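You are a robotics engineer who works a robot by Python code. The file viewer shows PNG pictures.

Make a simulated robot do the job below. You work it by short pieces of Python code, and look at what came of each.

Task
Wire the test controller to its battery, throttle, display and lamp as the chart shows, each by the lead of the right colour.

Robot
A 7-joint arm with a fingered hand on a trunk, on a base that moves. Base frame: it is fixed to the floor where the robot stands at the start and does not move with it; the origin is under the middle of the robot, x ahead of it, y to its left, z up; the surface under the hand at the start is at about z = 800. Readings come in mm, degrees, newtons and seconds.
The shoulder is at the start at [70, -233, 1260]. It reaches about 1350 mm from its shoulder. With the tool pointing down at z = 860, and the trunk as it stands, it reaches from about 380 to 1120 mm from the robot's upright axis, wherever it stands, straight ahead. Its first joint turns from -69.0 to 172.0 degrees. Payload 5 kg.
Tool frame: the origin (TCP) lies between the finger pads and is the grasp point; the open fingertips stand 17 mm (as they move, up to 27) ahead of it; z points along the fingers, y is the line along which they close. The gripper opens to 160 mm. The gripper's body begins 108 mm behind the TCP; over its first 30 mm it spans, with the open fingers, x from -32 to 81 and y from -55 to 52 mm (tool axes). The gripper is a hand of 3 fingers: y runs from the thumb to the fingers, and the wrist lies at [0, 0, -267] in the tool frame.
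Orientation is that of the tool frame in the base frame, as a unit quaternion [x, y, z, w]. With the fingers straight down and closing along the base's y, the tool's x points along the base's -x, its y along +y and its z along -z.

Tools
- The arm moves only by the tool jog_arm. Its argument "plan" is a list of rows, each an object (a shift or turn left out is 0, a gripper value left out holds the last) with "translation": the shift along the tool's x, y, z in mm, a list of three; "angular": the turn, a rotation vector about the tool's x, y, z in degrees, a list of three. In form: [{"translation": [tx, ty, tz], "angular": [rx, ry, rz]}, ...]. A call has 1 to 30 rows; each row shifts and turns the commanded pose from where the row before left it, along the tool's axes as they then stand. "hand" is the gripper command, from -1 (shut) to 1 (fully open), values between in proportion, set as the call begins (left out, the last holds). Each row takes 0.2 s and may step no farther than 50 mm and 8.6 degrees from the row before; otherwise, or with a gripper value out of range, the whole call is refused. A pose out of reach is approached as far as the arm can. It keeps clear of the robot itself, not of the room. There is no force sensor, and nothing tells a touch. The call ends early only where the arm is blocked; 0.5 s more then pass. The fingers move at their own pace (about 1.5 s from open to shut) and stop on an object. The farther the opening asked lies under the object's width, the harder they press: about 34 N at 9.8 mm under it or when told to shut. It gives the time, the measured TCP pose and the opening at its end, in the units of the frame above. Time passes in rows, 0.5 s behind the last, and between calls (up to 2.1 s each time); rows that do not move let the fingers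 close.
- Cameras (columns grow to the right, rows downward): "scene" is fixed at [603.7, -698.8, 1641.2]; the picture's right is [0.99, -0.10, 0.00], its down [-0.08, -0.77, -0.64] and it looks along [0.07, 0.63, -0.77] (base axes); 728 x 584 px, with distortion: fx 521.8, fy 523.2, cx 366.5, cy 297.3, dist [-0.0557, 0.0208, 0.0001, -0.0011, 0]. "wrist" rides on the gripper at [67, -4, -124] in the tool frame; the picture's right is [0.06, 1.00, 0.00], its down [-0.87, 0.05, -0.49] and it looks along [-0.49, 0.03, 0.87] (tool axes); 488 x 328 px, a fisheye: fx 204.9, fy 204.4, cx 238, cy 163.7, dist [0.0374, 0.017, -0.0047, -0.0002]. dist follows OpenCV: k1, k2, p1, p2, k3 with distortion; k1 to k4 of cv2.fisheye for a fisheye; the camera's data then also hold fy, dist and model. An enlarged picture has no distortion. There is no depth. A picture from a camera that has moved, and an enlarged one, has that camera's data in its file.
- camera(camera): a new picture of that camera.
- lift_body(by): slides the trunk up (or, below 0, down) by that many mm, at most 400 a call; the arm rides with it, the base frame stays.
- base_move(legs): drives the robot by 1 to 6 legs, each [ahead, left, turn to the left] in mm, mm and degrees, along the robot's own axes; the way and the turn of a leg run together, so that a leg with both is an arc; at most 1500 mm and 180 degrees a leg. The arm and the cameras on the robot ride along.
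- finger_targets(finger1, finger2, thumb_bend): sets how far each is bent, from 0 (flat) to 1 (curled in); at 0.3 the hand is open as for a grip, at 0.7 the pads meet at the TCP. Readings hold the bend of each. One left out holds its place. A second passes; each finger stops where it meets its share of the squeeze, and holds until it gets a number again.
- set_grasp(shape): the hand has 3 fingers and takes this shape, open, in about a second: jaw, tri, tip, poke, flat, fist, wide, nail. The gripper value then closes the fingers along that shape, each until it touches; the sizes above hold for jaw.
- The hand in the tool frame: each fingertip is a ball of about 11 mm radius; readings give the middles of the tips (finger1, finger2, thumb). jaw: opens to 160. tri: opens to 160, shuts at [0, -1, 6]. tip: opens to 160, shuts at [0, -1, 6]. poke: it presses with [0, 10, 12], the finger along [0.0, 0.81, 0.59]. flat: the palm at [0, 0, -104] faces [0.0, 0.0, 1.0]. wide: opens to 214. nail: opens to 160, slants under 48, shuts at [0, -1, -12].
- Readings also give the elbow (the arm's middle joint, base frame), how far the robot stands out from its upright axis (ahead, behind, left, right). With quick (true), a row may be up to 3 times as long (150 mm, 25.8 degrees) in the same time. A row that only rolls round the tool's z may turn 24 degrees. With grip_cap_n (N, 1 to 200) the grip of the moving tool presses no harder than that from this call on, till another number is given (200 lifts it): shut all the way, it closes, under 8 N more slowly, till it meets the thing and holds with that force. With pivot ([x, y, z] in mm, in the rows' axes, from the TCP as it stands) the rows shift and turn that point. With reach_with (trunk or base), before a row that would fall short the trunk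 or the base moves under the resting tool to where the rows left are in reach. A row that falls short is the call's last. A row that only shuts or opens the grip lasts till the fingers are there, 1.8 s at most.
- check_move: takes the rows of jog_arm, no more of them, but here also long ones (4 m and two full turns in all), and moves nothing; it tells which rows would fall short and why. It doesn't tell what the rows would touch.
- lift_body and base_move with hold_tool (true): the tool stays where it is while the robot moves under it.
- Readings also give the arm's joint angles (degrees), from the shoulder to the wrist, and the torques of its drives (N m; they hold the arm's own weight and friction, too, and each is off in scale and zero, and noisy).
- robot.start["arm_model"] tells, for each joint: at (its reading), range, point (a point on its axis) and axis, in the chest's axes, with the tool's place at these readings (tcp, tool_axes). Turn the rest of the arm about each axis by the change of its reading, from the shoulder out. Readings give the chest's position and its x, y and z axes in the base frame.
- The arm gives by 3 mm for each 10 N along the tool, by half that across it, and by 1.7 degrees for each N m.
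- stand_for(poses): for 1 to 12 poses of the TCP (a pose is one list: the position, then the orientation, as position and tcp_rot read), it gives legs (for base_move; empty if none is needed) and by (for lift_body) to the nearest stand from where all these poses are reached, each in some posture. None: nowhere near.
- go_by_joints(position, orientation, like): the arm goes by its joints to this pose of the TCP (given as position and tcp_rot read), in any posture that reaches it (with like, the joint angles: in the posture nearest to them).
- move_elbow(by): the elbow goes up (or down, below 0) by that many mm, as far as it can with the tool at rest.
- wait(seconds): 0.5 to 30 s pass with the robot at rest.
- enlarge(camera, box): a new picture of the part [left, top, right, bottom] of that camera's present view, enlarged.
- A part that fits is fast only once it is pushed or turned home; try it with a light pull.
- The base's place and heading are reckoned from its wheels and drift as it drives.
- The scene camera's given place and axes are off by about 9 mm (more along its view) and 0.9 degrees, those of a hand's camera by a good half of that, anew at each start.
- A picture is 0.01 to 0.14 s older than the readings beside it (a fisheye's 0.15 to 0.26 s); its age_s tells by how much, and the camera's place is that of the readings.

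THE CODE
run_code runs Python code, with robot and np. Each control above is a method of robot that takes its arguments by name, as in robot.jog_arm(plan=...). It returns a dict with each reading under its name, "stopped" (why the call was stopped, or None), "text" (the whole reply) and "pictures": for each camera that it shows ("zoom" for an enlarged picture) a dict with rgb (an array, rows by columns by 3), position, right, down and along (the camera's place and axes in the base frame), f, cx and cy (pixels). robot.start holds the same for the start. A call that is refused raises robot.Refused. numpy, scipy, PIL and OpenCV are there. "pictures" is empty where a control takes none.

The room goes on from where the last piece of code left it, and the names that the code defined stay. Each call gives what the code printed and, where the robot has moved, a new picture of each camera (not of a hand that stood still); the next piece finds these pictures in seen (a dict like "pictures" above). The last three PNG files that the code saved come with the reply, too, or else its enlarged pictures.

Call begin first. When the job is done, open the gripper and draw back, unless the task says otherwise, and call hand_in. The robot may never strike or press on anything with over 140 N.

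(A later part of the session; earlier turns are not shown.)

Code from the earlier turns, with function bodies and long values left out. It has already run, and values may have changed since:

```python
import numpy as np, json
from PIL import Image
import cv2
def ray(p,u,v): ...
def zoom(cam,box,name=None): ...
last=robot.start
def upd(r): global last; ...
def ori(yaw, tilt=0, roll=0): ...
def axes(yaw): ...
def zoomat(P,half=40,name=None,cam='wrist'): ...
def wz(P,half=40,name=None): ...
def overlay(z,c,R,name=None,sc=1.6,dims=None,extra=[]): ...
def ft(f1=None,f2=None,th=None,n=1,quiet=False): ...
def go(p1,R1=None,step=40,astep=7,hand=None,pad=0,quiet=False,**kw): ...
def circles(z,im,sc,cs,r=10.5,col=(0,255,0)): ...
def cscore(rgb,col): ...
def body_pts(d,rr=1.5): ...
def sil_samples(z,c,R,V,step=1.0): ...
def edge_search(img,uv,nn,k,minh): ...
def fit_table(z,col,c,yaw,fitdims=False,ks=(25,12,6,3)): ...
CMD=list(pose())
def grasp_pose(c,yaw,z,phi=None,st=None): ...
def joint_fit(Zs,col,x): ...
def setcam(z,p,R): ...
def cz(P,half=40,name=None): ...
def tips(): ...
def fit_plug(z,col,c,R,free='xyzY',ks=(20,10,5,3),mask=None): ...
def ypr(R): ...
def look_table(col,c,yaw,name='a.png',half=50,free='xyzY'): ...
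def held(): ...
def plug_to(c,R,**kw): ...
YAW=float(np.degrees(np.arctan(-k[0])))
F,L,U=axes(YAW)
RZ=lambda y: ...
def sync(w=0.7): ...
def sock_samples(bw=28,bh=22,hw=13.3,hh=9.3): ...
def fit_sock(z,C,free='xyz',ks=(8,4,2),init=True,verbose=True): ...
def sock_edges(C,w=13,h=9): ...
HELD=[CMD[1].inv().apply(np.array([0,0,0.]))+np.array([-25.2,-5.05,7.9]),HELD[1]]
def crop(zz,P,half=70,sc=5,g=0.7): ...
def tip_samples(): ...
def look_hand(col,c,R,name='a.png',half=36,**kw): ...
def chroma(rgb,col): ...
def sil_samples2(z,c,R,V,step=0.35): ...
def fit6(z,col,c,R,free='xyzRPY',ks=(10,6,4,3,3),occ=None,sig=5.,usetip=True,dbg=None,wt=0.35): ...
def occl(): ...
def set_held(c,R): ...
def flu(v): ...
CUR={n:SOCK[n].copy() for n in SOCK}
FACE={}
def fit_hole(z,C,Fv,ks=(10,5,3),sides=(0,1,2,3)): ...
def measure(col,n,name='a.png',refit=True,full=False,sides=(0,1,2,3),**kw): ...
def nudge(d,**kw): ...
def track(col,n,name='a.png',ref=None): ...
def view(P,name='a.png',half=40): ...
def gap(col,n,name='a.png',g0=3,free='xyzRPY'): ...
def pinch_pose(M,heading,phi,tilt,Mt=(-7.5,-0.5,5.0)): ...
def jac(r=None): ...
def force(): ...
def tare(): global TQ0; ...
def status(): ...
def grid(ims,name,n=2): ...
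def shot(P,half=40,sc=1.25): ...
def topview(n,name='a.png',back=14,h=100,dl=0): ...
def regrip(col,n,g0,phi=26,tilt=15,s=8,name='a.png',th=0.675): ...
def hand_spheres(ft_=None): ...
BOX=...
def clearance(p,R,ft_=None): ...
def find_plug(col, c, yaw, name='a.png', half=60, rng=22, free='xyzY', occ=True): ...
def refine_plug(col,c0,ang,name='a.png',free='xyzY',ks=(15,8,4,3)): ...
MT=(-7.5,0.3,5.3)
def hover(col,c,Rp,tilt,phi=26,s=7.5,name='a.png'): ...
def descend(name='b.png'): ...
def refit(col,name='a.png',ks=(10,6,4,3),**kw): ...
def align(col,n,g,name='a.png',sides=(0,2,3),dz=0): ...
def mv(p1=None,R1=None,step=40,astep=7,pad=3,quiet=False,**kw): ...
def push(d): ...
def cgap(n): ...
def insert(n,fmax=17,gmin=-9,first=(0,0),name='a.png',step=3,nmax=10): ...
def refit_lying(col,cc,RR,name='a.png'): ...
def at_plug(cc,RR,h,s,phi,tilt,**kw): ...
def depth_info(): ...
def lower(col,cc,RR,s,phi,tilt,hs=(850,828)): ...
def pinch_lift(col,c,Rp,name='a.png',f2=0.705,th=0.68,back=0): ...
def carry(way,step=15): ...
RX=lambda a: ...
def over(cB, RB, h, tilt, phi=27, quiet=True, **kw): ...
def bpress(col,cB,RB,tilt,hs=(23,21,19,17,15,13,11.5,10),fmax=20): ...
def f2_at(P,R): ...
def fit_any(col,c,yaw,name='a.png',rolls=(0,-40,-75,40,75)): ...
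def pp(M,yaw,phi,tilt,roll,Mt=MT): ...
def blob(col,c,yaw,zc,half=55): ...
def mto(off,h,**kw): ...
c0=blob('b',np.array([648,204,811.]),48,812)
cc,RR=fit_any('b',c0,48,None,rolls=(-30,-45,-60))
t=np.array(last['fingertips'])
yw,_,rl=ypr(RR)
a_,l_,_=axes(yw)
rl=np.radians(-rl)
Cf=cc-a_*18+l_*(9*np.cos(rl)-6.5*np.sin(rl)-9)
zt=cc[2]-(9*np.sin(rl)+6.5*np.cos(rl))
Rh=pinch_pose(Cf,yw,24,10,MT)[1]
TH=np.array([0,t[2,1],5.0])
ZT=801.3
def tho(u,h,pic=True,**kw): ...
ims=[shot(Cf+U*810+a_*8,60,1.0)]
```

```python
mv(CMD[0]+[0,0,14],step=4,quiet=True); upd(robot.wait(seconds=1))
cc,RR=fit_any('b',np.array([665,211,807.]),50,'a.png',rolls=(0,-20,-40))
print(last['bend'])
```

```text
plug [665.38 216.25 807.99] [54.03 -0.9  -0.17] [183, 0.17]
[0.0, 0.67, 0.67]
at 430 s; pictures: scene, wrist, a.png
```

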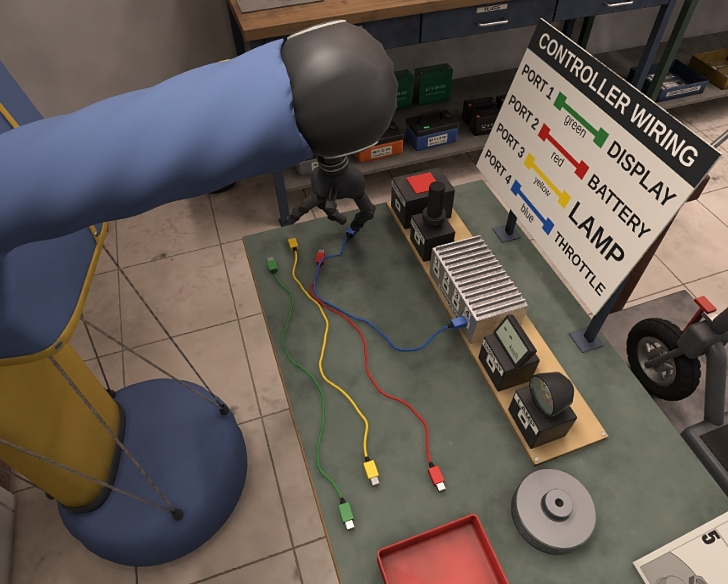

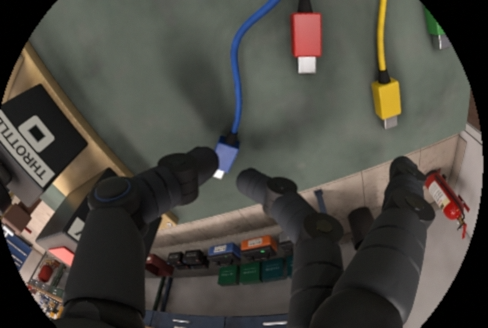

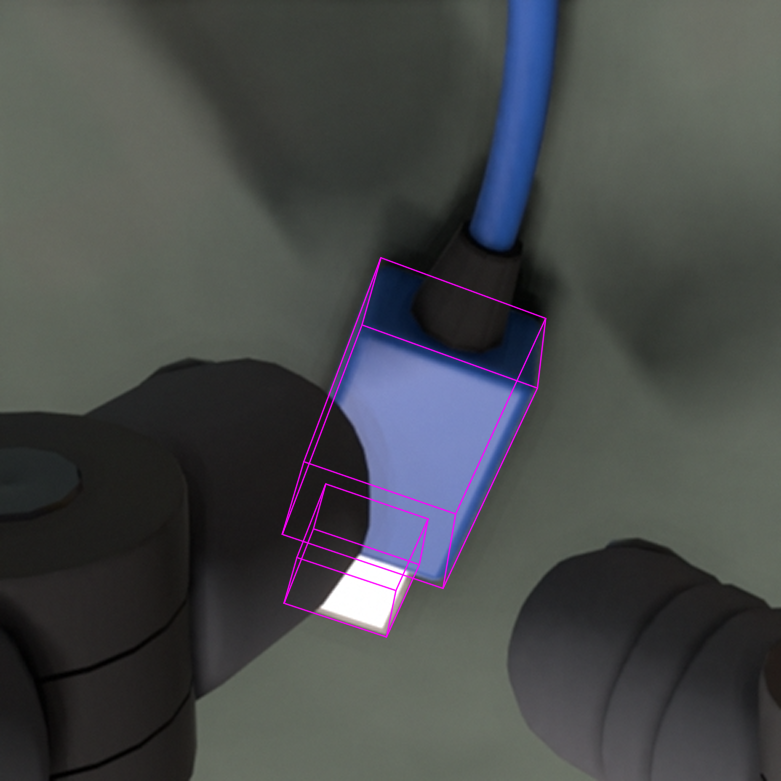

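```python
PB=(cc,RR)
mv(np.array([600,130,930.]),ori(60,0),quiet=True)
ims=[]
for sh in ['nail']:
    r=upd(robot.set_grasp(shape=sh)); print(sh,r['fingertips'],r['bend'],r['gripper_width'])
    for g in [-0.3,-0.5,-0.65,-0.78,-0.9,-1]:
        r=upd(robot.jog_arm(plan=[{}],hand=g,grip_cap_n=10)); print(g,r['fingertips'],r['bend'],r['gripper_width'])
        if g in (-0.5,-0.78,-1): ims.append(robot.camera(camera='wrist')['pictures']['wrist']['rgb'])
grid(ims,'a.png',3)
```

```text
nail [[15.4, 90.8, 6.0], [-15.7, 88.9, 7.0], [-0.2, -91.2, 6.0]] [0.3, 0.31, 0.3] 159.9
-0.3 [[15.5, 38.1, -5.9], [-14.7, 37.7, -5.6], [0.0, -38.6, -6.3]] [0.59, 0.59, 0.43] 55.9
-0.5 [[14.9, 29.3, -11.6], [-15.1, 29.9, -12.2], [-0.2, -32.7, -12.9]] [0.65, 0.64, 0.5] 40.2
-0.65 [[15.1, 23.9, -11.7], [-15.2, 24.2, -11.4], [-0.2, -25.8, -13.6]] [0.68, 0.68, 0.53] 28.1
-0.78 [[15.0, 19.3, -11.8], [-14.9, 18.4, -12.0], [-0.4, -20.5, -13.1]] [0.71, 0.71, 0.56] 17.1
-0.9 [[15.5, 13.1, -12.2], [-15.5, 13.5, -11.8], [-0.3, -14.9, -14.0]] [0.73, 0.73, 0.59] 8.0
-1 [[14.6, 6.1, -11.9], [-15.2, 5.3, -12.0], [0.4, -9.1, -13.9]] [0.76, 0.76, 0.85] 0.0
at 441 s; pictures: scene, wrist, a.png
```

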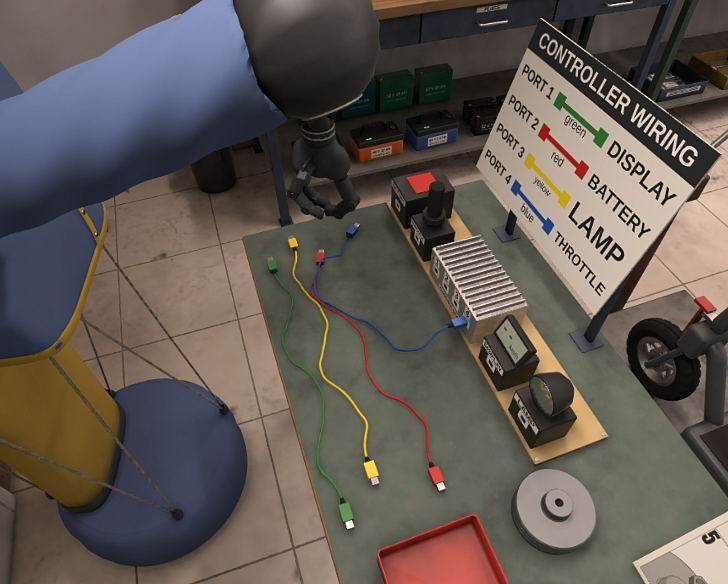

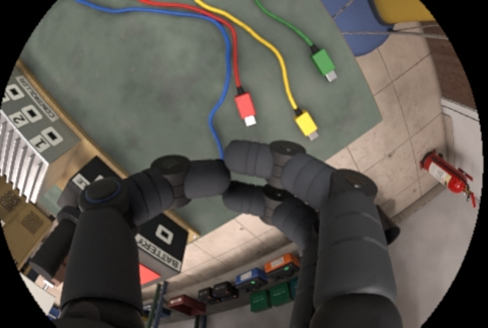

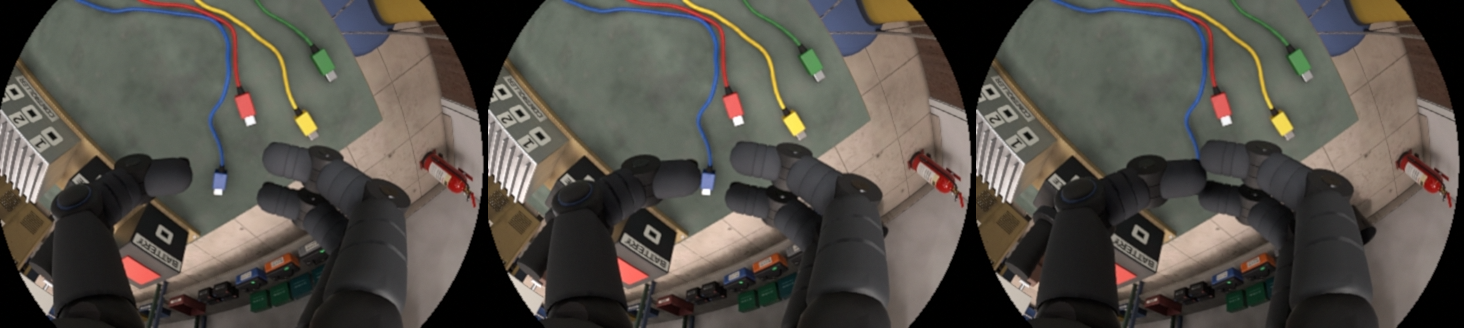

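```python
occl_jaw=occl
def occl_nail():
    p,R=CMD; t=np.array(last['fingertips']); o=[]
    for i,sg in enumerate([1,1,-1]):
        o+=[(p+R.apply(t[i]+[-1.5,0,0]),11.5),(p+R.apply(t[i]+[-1.5,sg*8,-5]),12.),(p+R.apply(t[i]+[-1.5,sg*16,-10]),12.5)]
    return o
MODE=['nail']
def occl(): return occl_nail() if MODE[0]=='nail' else occl_jaw()
def grip(g,cap=None,quiet=False,rows=1):
    kw={} if cap is None else dict(grip_cap_n=cap)
    r=upd(robot.jog_arm(plan=[{}]*rows,hand=g,**kw))
    if not quiet: print('grip',g,r['fingertips'],r['gripper_width'])
    return r
def at_nail(cc,RR,h,s0=8.4,phi=10,l0=-0.8,**kw):
    hd=ypr(RR)[0]; a,l=axes(hd)[:2]
    p=cc+a*(s0-28)+l*l0; p[2]=h
    mv(p,ori(hd+phi,0),quiet=True,**kw)
grip(-0.55)
cc,RR=PB
at_nail(cc,RR,840,step=20)
cc,RR=refit_lying('b',cc,RR,'a.png')
at_nail(cc,RR,818,step=8)
cc,RR=refit_lying('b',cc,RR,'b.png')
```

```text
grip -0.55 [[14.9, 28.9, -11.7], [-15.0, 28.9, -12.3], [0.5, -29.4, -13.1]] 35.7
plug [666.08 218.01 808.33] [54.53  0.54  0.26] [248, 0.16]
plug [665.37 216.44 808.77] [54.51  0.53 -0.45] [249, 0.15]
at 445 s; pictures: scene, wrist, a.png, b.png
```

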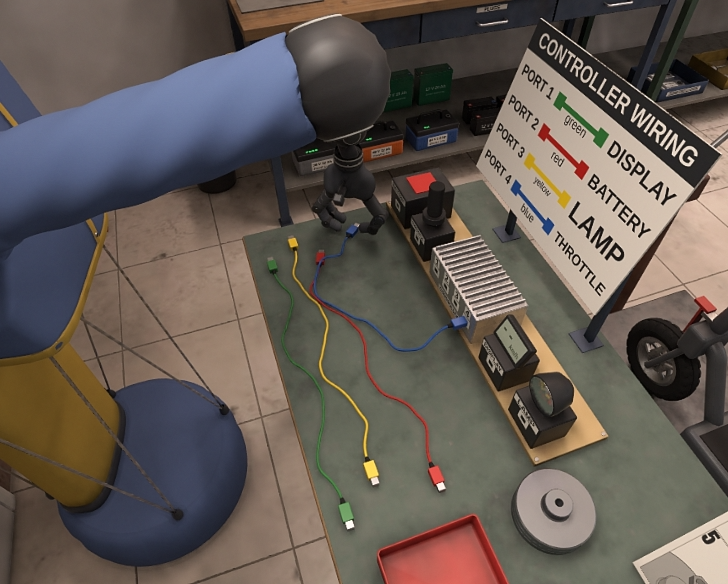

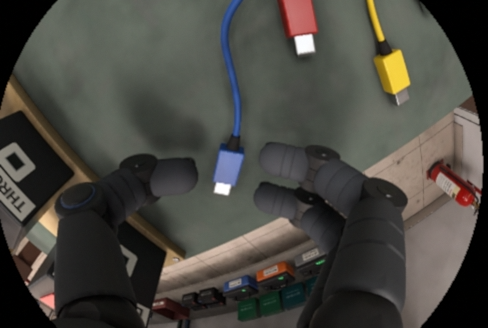

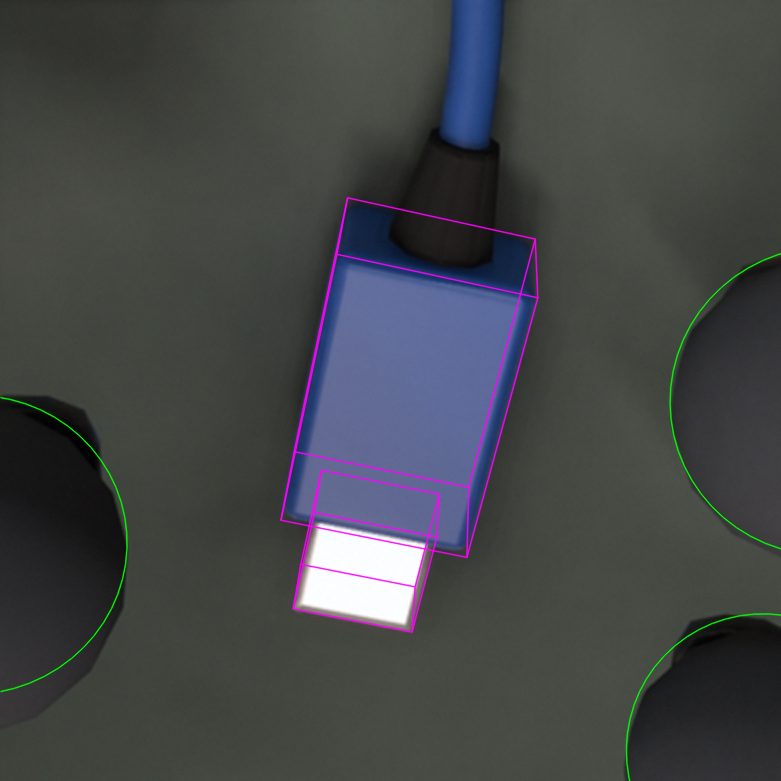

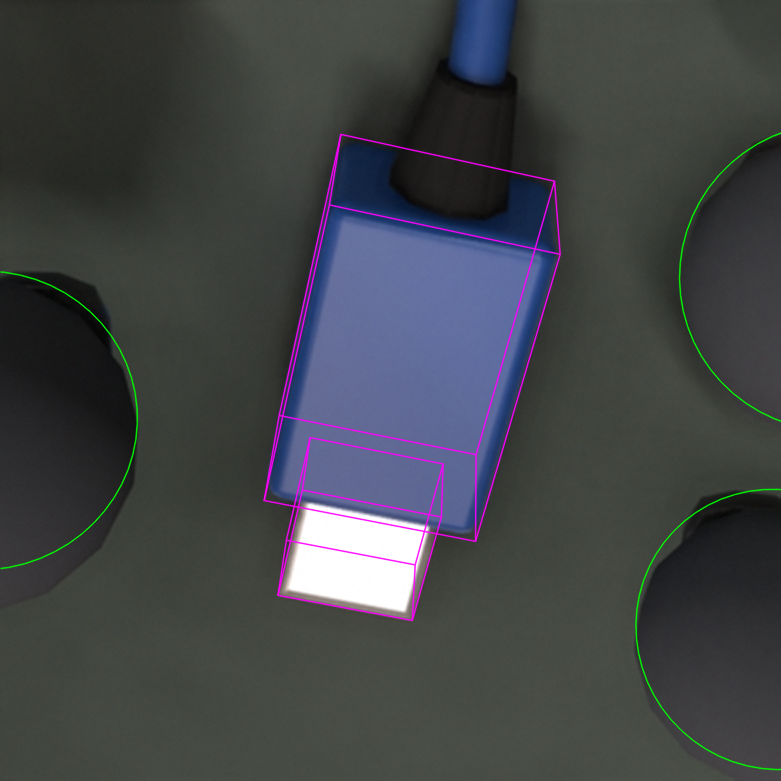

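```python
grip(-0.63)
at_nail(cc,RR,808,step=4); cc,RR=refit_lying('b',cc,RR,None)
tare()
for h in np.arange(805,796,-1.0):
    at_nail(cc,RR,h); fo=force()
    print(h,last['position'][2],fo.round(1),last['fingertips'])
    if fo[2]<-2.5: break
cc,RR=refit_lying('b',cc,RR,'a.png')
```

```text
grip -0.63 [[15.4, 25.1, -12.1], [-14.9, 25.1, -11.1], [0.1, -26.8, -13.0]] 29.4
plug [665.48 217.64 807.46] [54.58  0.32  1.5 ] [251, 0.21]
805.0 804.9 [-0.1 -0.   1.7] [[15.4, 25.1, -12.1], [-14.9, 25.1, -11.1], [0.3, -25.9, -13.2]]
804.0 804.7 [-0. -0. -0.] [[15.4, 25.1, -12.1], [-14.9, 25.1, -11.1], [0.3, -25.9, -13.2]]
803.0 804.1 [-0.  -0.3  0.8] [[15.4, 25.1, -12.1], [-14.9, 25.1, -11.1], [0.3, -25.9, -13.2]]
802.0 802.5 [ 0.4 -0.7 -1. ] [[15.4, 25.1, -12.1], [-14.9, 25.1, -11.1], [0.3, -25.9, -13.2]]
801.0 801.5 [ 0.1 -0.2  0.9] [[15.4, 25.1, -12.1], [-14.9, 25.1, -11.1], [0.3, -25.9, -13.2]]
800.0 800.6 [0.3 0.1 2.2] [[15.4, 25.1, -12.1], [-14.9, 25.1, -11.1], [0.3, -25.9, -13.2]]
799.0 799.4 [ 0.1 -0.1 -0.1] [[15.4, 25.1, -12.1], [-14.9, 25.1, -11.1], [0.3, -25.9, -13.2]]
798.0 797.6 [ 0.7  0.  -1.2] [[15.4, 25.1, -12.1], [-13.9, 24.8, -11.1], [0.0, -27.2, -13.6]]
797.0 797.7 [ 0.6  1.1 -5.2] [[15.4, 25.1, -12.1], [-14.8, 25.7, -12.2], [0.0, -27.2, -13.6]]
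plug [665.74 216.75 807.31] [54.53  0.45 -0.57] [252, 0.15]
at 457 s; pictures: scene, wrist, a.png
```

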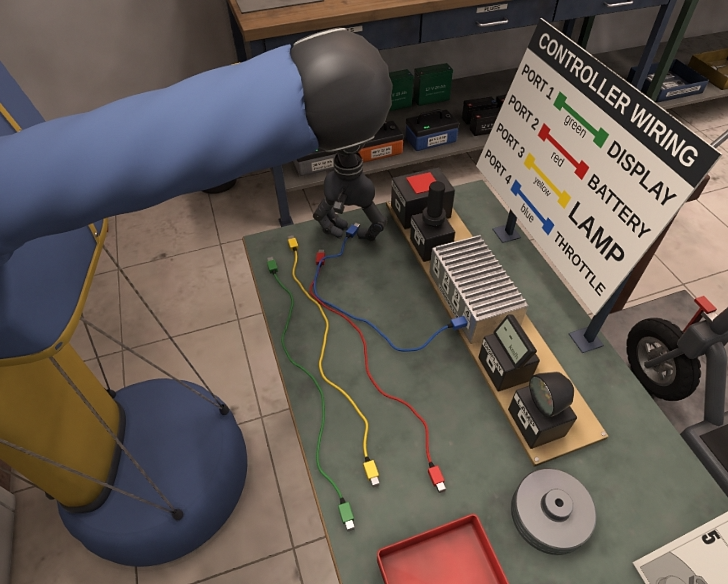

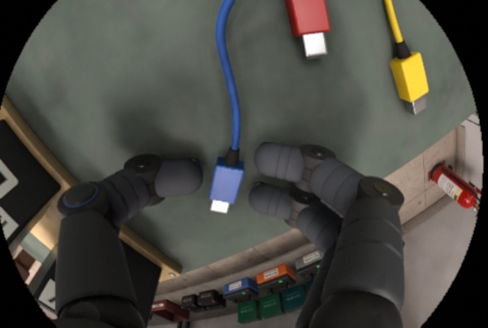

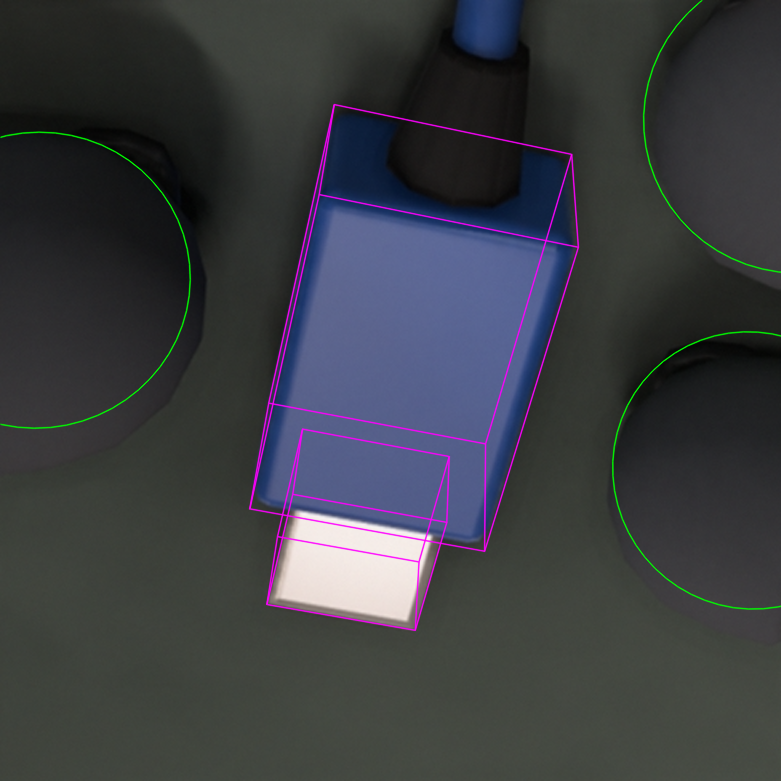

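```python
mv(CMD[0]+[0,0,0.7],quiet=True); print(force().round(1))
grip(-1,cap=5); upd(robot.wait(seconds=1)); print(last['fingertips'],last['gripper_width'],force().round(1))
view(cc+RR.apply([-12,0,0]),'a.png')
cc2,RR2=refit_lying('b',cc,RR,'b.png')
```

```text
[ 1.2 -0.  -2.6]
grip -1 [[15.0, 17.8, -12.0], [-15.3, 16.5, -12.1], [0.3, -20.8, -13.2]] 17.1
[[15.5, 14.5, -11.8], [-15.7, 14.8, -12.8], [-0.4, -20.3, -14.3]] 12.2 [-0.5 -0.3 -0.6]
plug [666.24 216.   808.51] [54.15  2.06 -0.25] [134, 0.2]
at 459 s; pictures: scene, wrist, a.png, b.png
```

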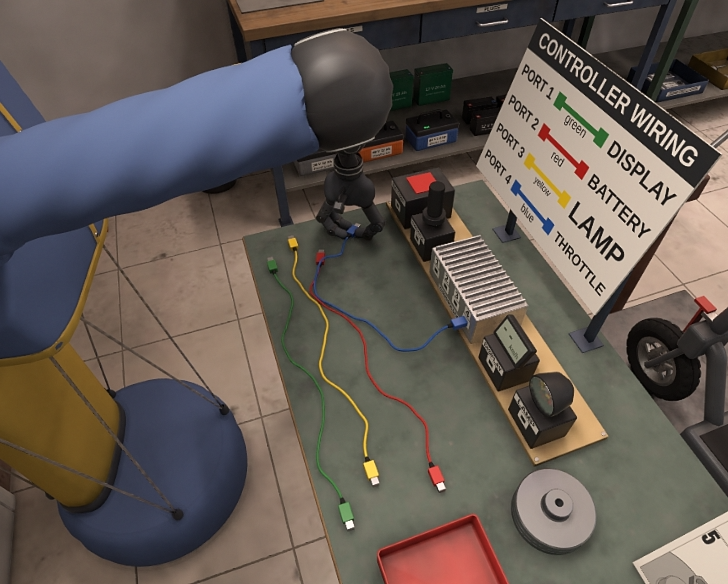

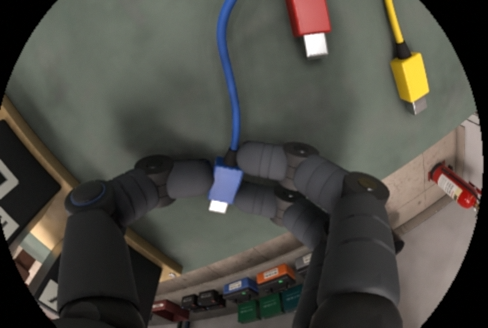

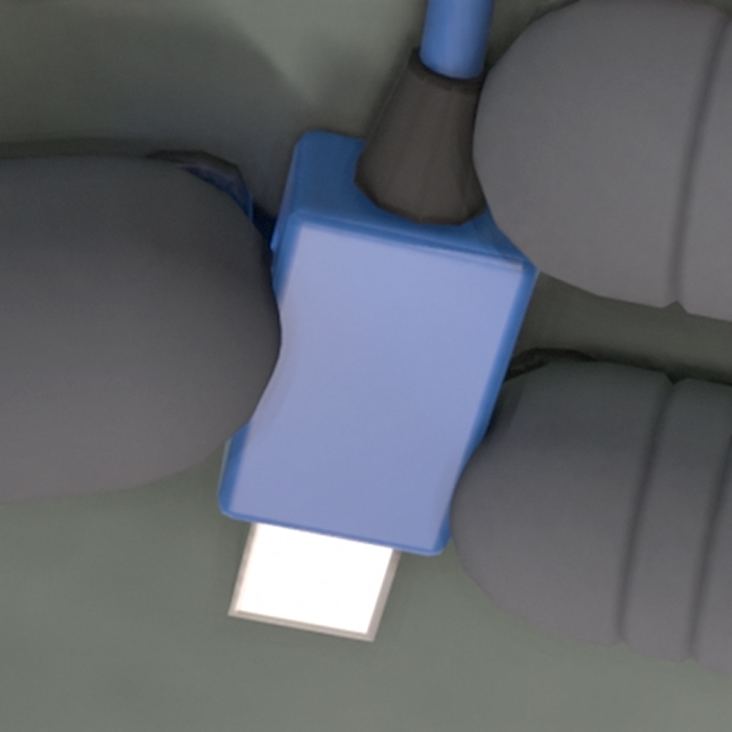

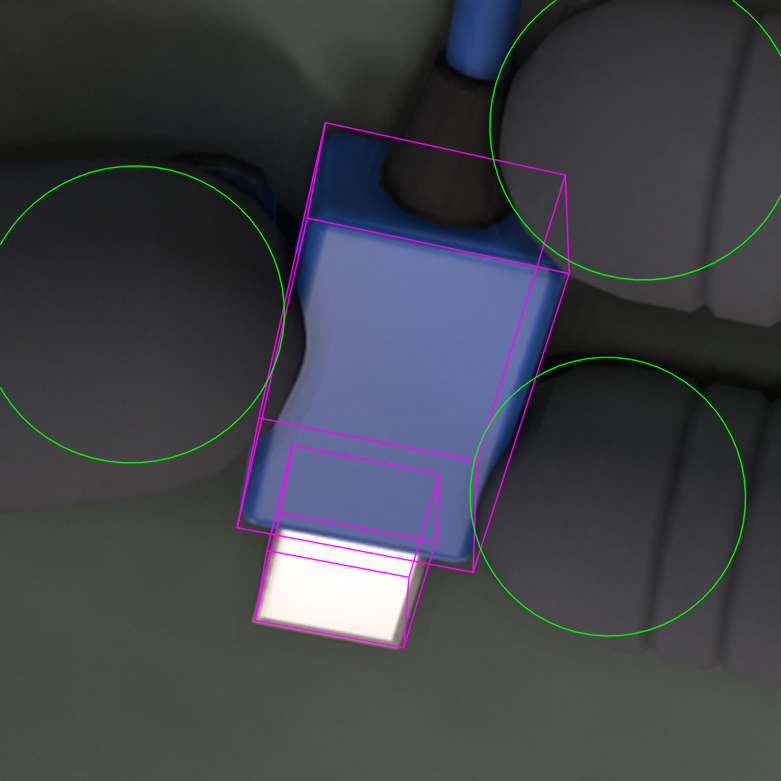

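```python
set_held(cc2,RR2)
grip(-1,cap=14,rows=3)
mv(CMD[0]+[0,0,24],step=6,quiet=True); print(last['fingertips'])
cH,RH=refit('b','a.png',ks=(15,8,4,3)); 
def depth3():
    cH,RH=held(); t=RH.inv().apply(tips()-cH)
    print('   f1/f2/th: s',(t[:,0]+28).round(1),'lat',t[:,1].round(1),'below top',(6.5-t[:,2]).round(1),'plug ypr',ypr(RH),'hand ypr',ypr(CMD[1]*ori(0,0).inv()))
depth3()
print(BOX)
```

```text
grip -1 [[15.8, 14.7, -11.7], [-15.7, 14.8, -12.8], [0.1, -18.7, -14.1]] 11.2
[[15.8, 14.7, -11.7], [-15.7, 14.8, -12.8], [0.1, -18.7, -14.1]]
plug [666.03 216.31 832.51] [54.95  2.07 -0.22] [122, 0.15] in tool [-18.48  -3.69 -10.81]
plug [666.15 216.44 832.38] [54.8   1.42 -0.41] [167, 0.21, 0.21, -0.49, 0.15] in tool [-18.65  -3.74 -10.68]
   f1/f2/th: s [-9.1 21.9 12. ] lat [ 12.3  17.8 -17.9] below top [6.3 4.4 3.6] plug ypr [54.8   1.42 -0.41] hand ypr [64.58  0.    0.  ]
[((799.5, -331, 800), (900, -137, 891)), ((805, -328, 800), (900, -140, 904)), ((799.5, -96, 800), (865, -29, 881)), ((811, -82, 800), (850, -43, 965)), ((799.5, 3, 800), (900, 105, 893)), ((799.5, -441, 800), (860, -369, 881)), ((806, -441, 800), (860, -369, 938)), ((799.5, -555, 800), (865, -488, 881)), ((800, -550, 885), (860, -492, 942)), ((790, -585, 800), (935, 115, 812))]
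at 462 s; pictures: scene, wrist, a.png
```

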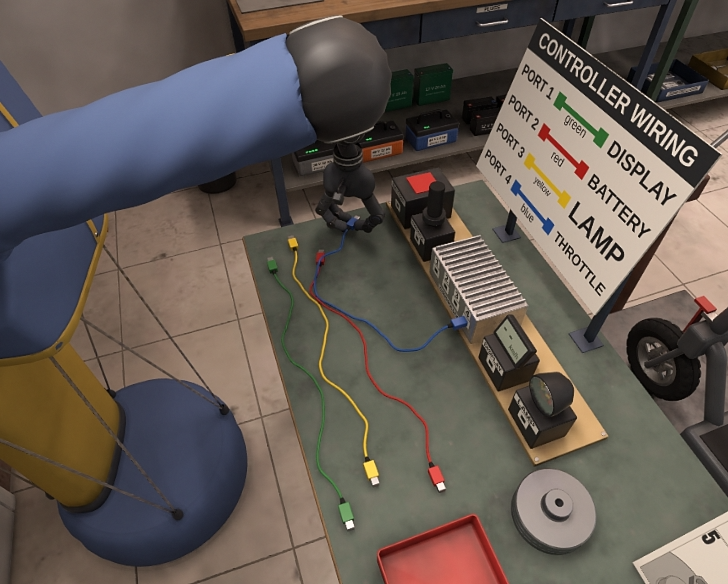

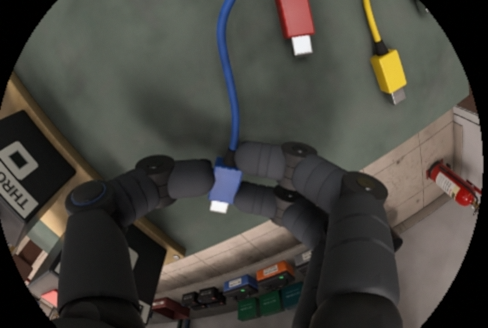

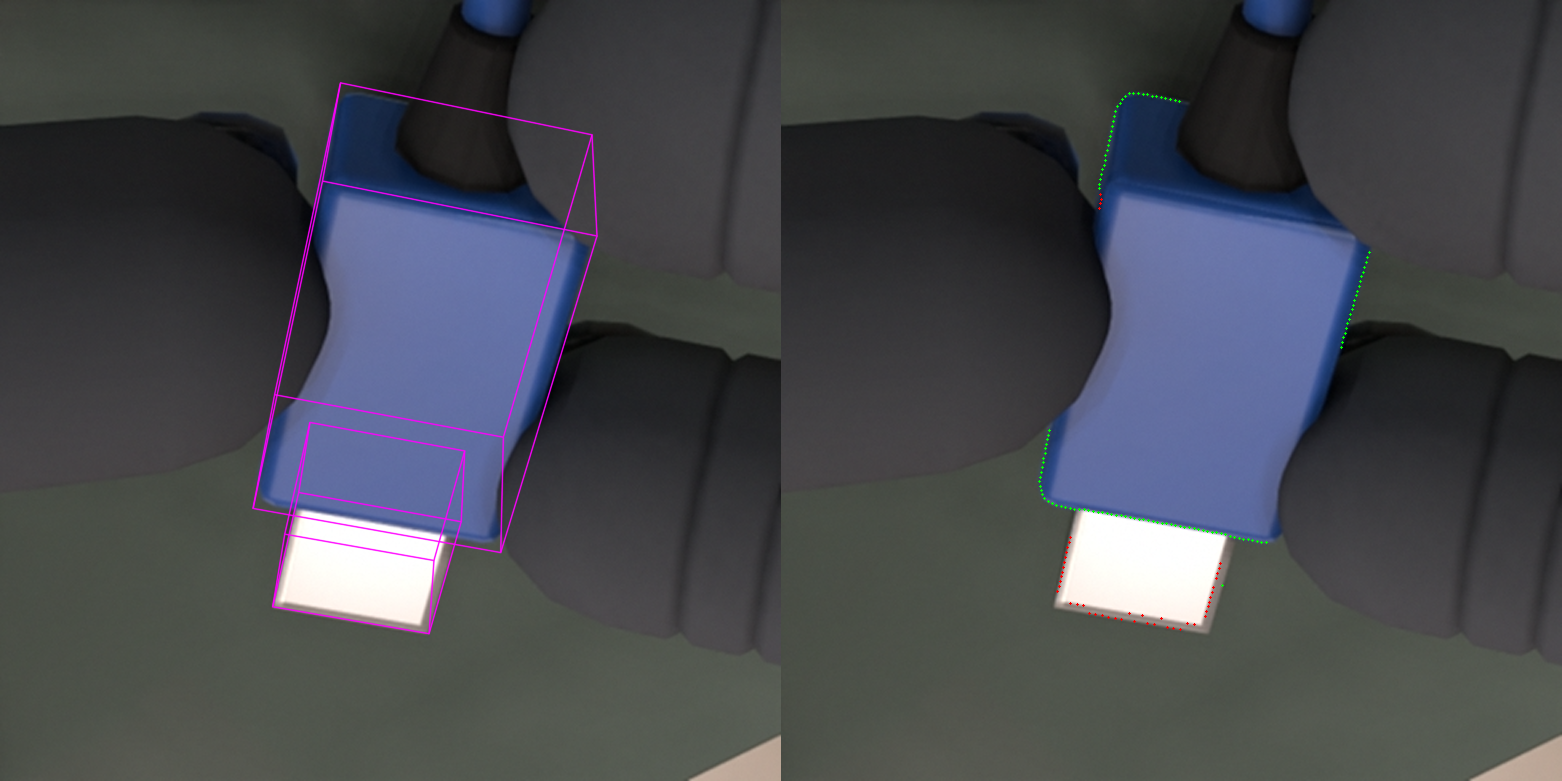

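```python
z=zoom('wrist',[40,110,240,310],None); z=setcam(z,*CMD); Z1=z
z2=zoom('wrist',[220,110,420,310],None); z2=setcam(z2,*CMD); Z2=z2
g=lambda im:(255*(im/255.)**0.55).astype(np.uint8)
print(z['rgb'].shape)
Image.fromarray(cv2.resize(np.hstack([g(z['rgb']),g(z2['rgb'])]),None,fx=1.5,fy=1.5,interpolation=cv2.INTER_CUBIC)).save('a.png')
zs=zoomat(CMD[0]+[0,0,45],45,'b.png')
```

```text
(488, 488, 3)
at 462 s; pictures: a.png, b.png
```

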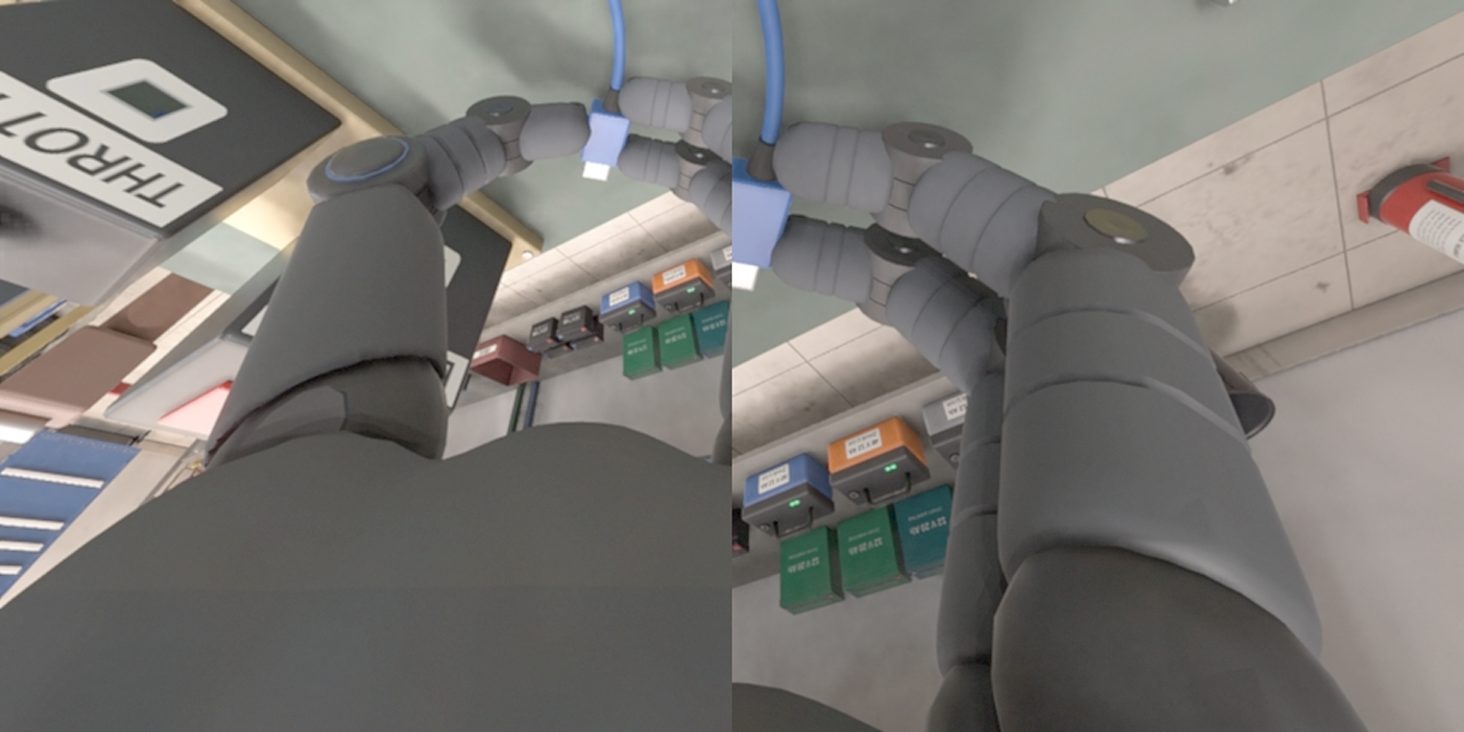

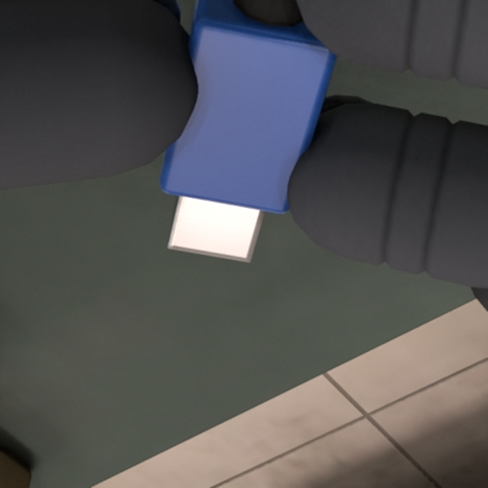

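```python
def onx(z,u,v,x):
    o,d=ray(z,u,v); p,R=CMD; o=R.inv().apply(o-p); d=R.inv().apply(d); return (o+d*(x-o[0])/d[0]).round(1)
for x in (12,14,16): print('th j1',onx(Z1,497/1.5,110/1.5,x),'j2',onx(Z1,367/1.5,159/1.5,x+3), 'rim',onx(Z1,307/1.5,180/1.5,x+3))
for w in (10,12,14): print('f1 j1',onx(Z2,195/1.5,138/1.5,15+w),'f2 j1',onx(Z2,171/1.5,246/1.5,-15+w),'f1 j2',onx(Z2,383/1.5,225/1.5,15+w+2))
zs=zoomat(CMD[0]+[0,0,45],45,None,cam='scene'); Image.fromarray(g(zs['rgb'])).save('b.png')
```

```text
th j1 [ 12.  -43.8 -23.6] j2 [ 15.  -66.2 -58.9] rim [ 15.  -74.3 -67.8]
th j1 [ 14.  -42.3 -26.9] j2 [ 17.  -63.8 -61.1] rim [ 17.  -71.7 -69.7]
th j1 [ 16.  -40.8 -30.2] j2 [ 19.  -61.4 -63.4] rim [ 19.  -69.  -71.6]
f1 j1 [ 25.   41.  -17.9] f2 j1 [ -5.   39.9 -22.3] f1 j2 [ 27.   63.9 -55. ]
f1 j1 [ 27.   39.3 -22.4] f2 j1 [ -3.   38.9 -24.9] f1 j2 [ 29.   61.2 -58. ]
f1 j1 [ 29.   37.7 -26.8] f2 j1 [ -1.   37.9 -27.5] f1 j2 [ 31.   58.4 -61. ]
at 462 s; pictures: b.png
```

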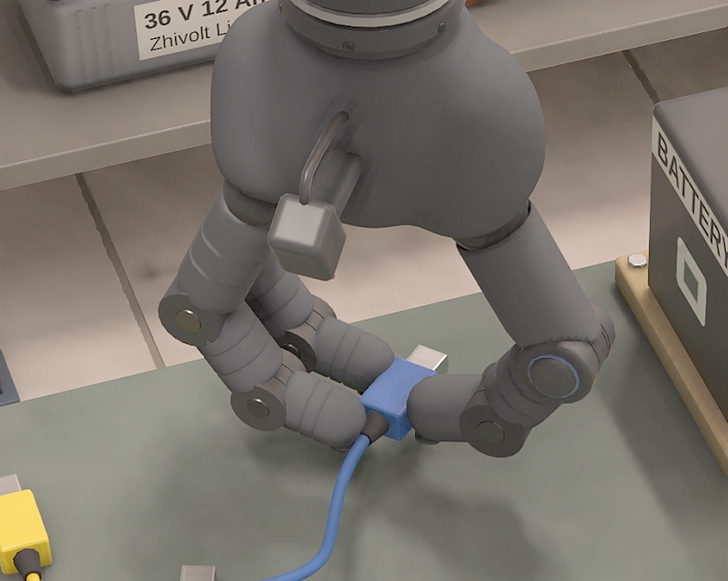

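```python
hs_jaw=hand_spheres
def hs_nail(ft_=None):
    t=np.array(ft_ if ft_ is not None else last['fingertips']); S=[]
    T=t[2]; dy=T[1]+18.7; j1=np.array([0,-42+dy,-27.]); j2=np.array([0,-64+dy*0.6,-61.]); j3=np.array([0,-35,-115.])
    S+=[(T,12),((T+j1)/2,13),(j1,14),((j1+j2)/2,14.5),(j2+[7,0,0],13.5),(j2-[7,0,0],13.5),((j2+j3)/2,17)]
    for G in t[:2]:
        dy=G[1]-14.8; j1=np.array([G[0],38+dy,-27.]); j2=np.array([G[0],59+dy*0.6,-60.])
        S+=[(G,11.3),((G+j1)/2,12),(j1,13.5),((j1+j2)/2,13.5),(j2,15),((j2+np.array([G[0],35,-115]))/2,15)]
    S+=[(np.array([0,0,-135.]),50),(np.array([70,0,-122.]),20)]
    return S
def hand_spheres(ft_=None): return hs_nail(ft_) if MODE[0]=='nail' else hs_jaw(ft_)
print(CUR['T'],FACE)
for gp in (10,7,5):
    R=RZ(YAW)*HELD[1].inv(); print(gp,clearance(CUR['T']-F*gp-R.apply(HELD[0]),R))
cH,RH=held()
carry([(cH+[0,-10,15],50),(np.array([700,150,853.]),32),(CUR['T']-F*50,YAW)],step=12)
C=measure('b','T','a.png',refit=False,full=True)
refit('b','b.png'); depth3()
```

```text
[791.3 120.7 854.3] {'4': 800.07, 'T': np.float64(797.9568020742062)}
10 (-3.0, 19, 3)
7 (-5.9, 19, 3)
5 (-7.8, 19, 3)
at [742.62 109.28 854.3 ] [102.9, 8.3, -114.9, 97.3, -64.9, 8.5, 65.0] err [ 1.46  0.01 -1.66] [[-15.7, 14.8, -12.8], [0.1, -18.7, -14.1]]
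sock [790.96 119.82 854.88] [(29, -0.03), (29, -0.06), (41, 0.0), (41, 0.05), (15, 0.87), (15, 1.09), (23, 1.72), (23, 0.16)]
front-socket FLU [-49.47   0.78  -0.58] nose [-36.47   0.78  -0.58] ypr [ 0.  0. -0.]
plug [742.62 109.49 854.3 ] [13.7  0.   0. ] [123, 0.17] in tool [-18.73  -3.56 -10.67]
plug [742.57 109.51 854.43] [13.76 -0.41  0.32] [168, 0.24, 0.1, -0.49, -0.19] in tool [-18.69  -3.52 -10.81]
   f1/f2/th: s [-9.  22.1 11.8] lat [ 12.5  17.6 -18. ] below top [6.2 4.6 3.5] plug ypr [13.76 -0.41  0.32] hand ypr [22.97 -1.47  0.16]
at 466 s; pictures: scene, wrist, a.png, b.png
```

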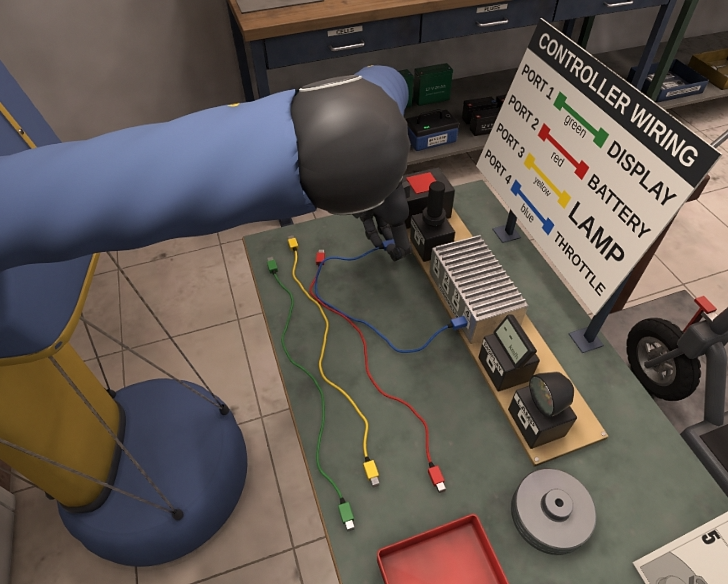

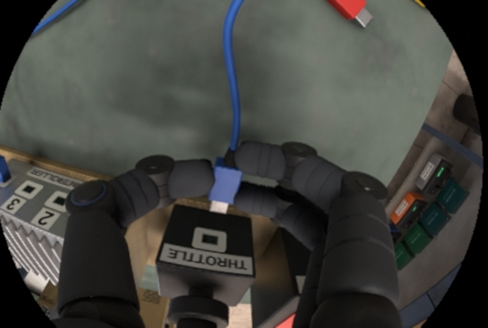

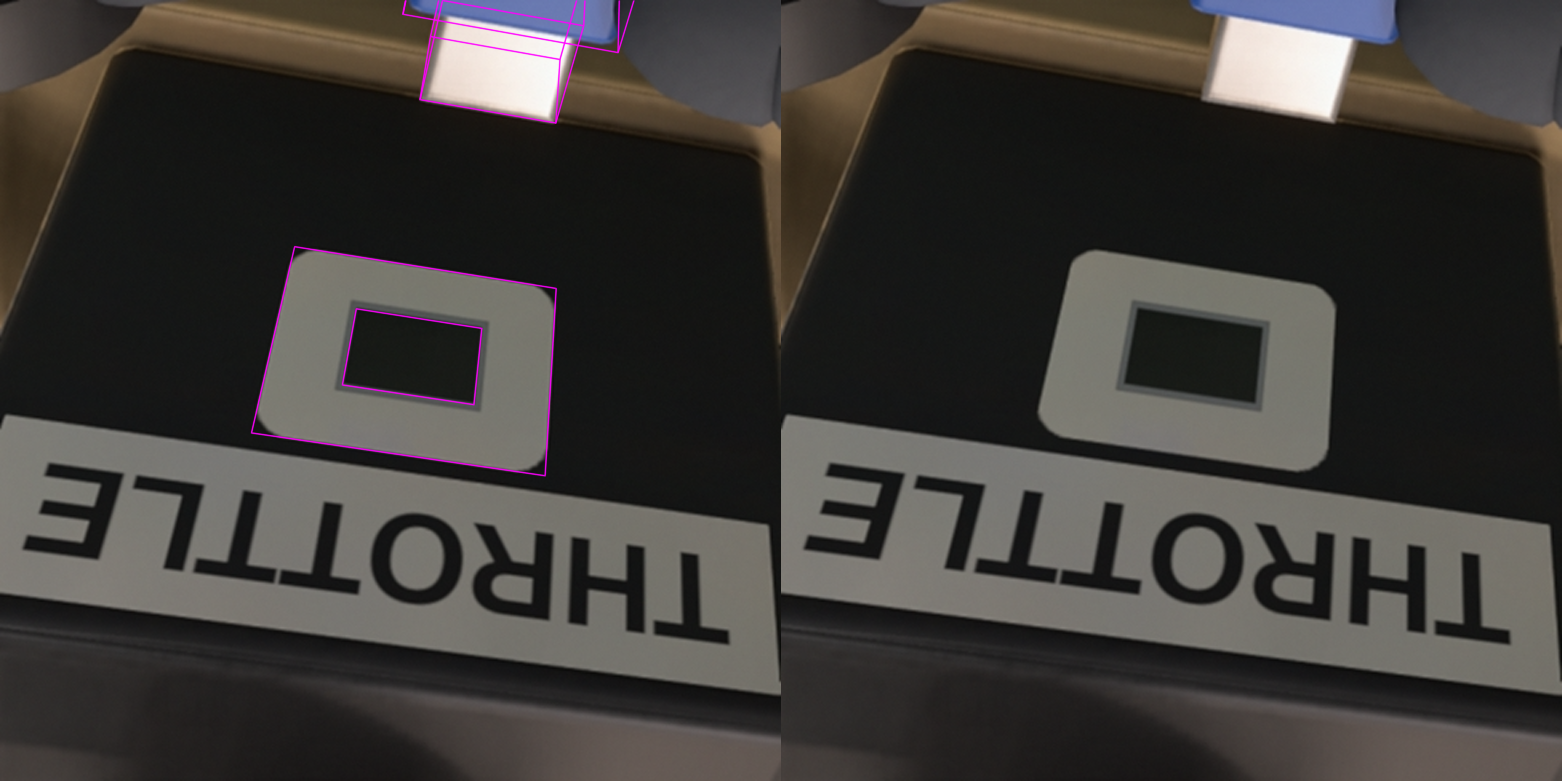

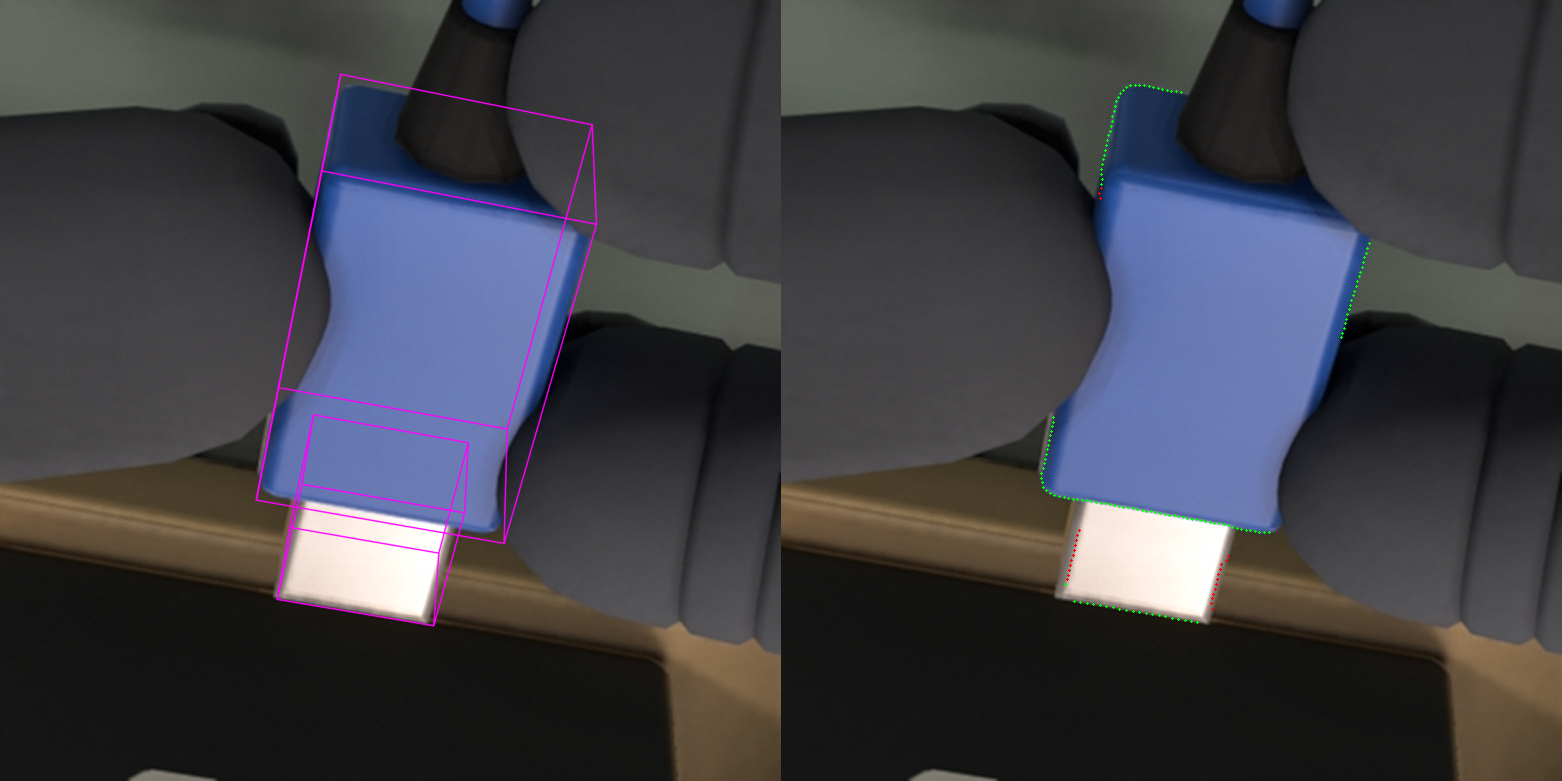

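```python
def hs_nail(ft_=None):
    t=np.array(ft_ if ft_ is not None else last['fingertips']); S=[]
    T=t[2]; dy=T[1]+18.7; j1=np.array([0,-42+dy,-27.]); j2=np.array([0,-64+dy*0.6,-61.]); j3=np.array([0,-35,-115.])
    S+=[(T,12),((T+j1)/2,13),(j1,14),((j1+j2)/2,14.5),(j2+[7,0,0],13.5),(j2-[7,0,0],13.5),((j2+j3)/2,17)]
    for G in t[:2]:
        dy=G[1]-14.8; j1=np.array([G[0],38+dy,-27.]); j2=np.array([G[0],59+dy*0.6,-60.])
        S+=[(G,11.3),((G+j1)/2,12),(j1,13.5),((j1+j2)/2,13.5),(j2,15),((j2+np.array([G[0],35,-115]))/2,15)]
    S+=[(np.array([0,y,-135.]),35) for y in (-22,0,22)]+[(np.array([70,0,-122.]),20)]
    return S
for gp in (10,7,5):
    R=RZ(YAW)*HELD[1].inv(); print(gp,clearance(CUR['T']-F*gp-R.apply(HELD[0]),R))
align('b','T',24,'a.png',sides=(0,1,2,3))
zs=zoomat(CUR['T']+U*60,50,None,cam='scene'); Image.fromarray(g(zs['rgb'])).save('b.png')
```

```text
10 (6.7, 13, 2)
7 (3.7, 13, 2)
5 (1.7, 13, 2)
hole [791.04 119.49 853.75] [(15, 0.73), (15, 0.7), (23, 0.55), (23, 0.68)]
front-socket FLU [-24.     0.34   1.13] nose [-11.     0.34   1.13] ypr [ 0.  0. -0.]
   pose err [2.23 0.16 0.56] clear (20.5, 5, 0)
at 468 s; pictures: scene, wrist, a.png, b.png
```

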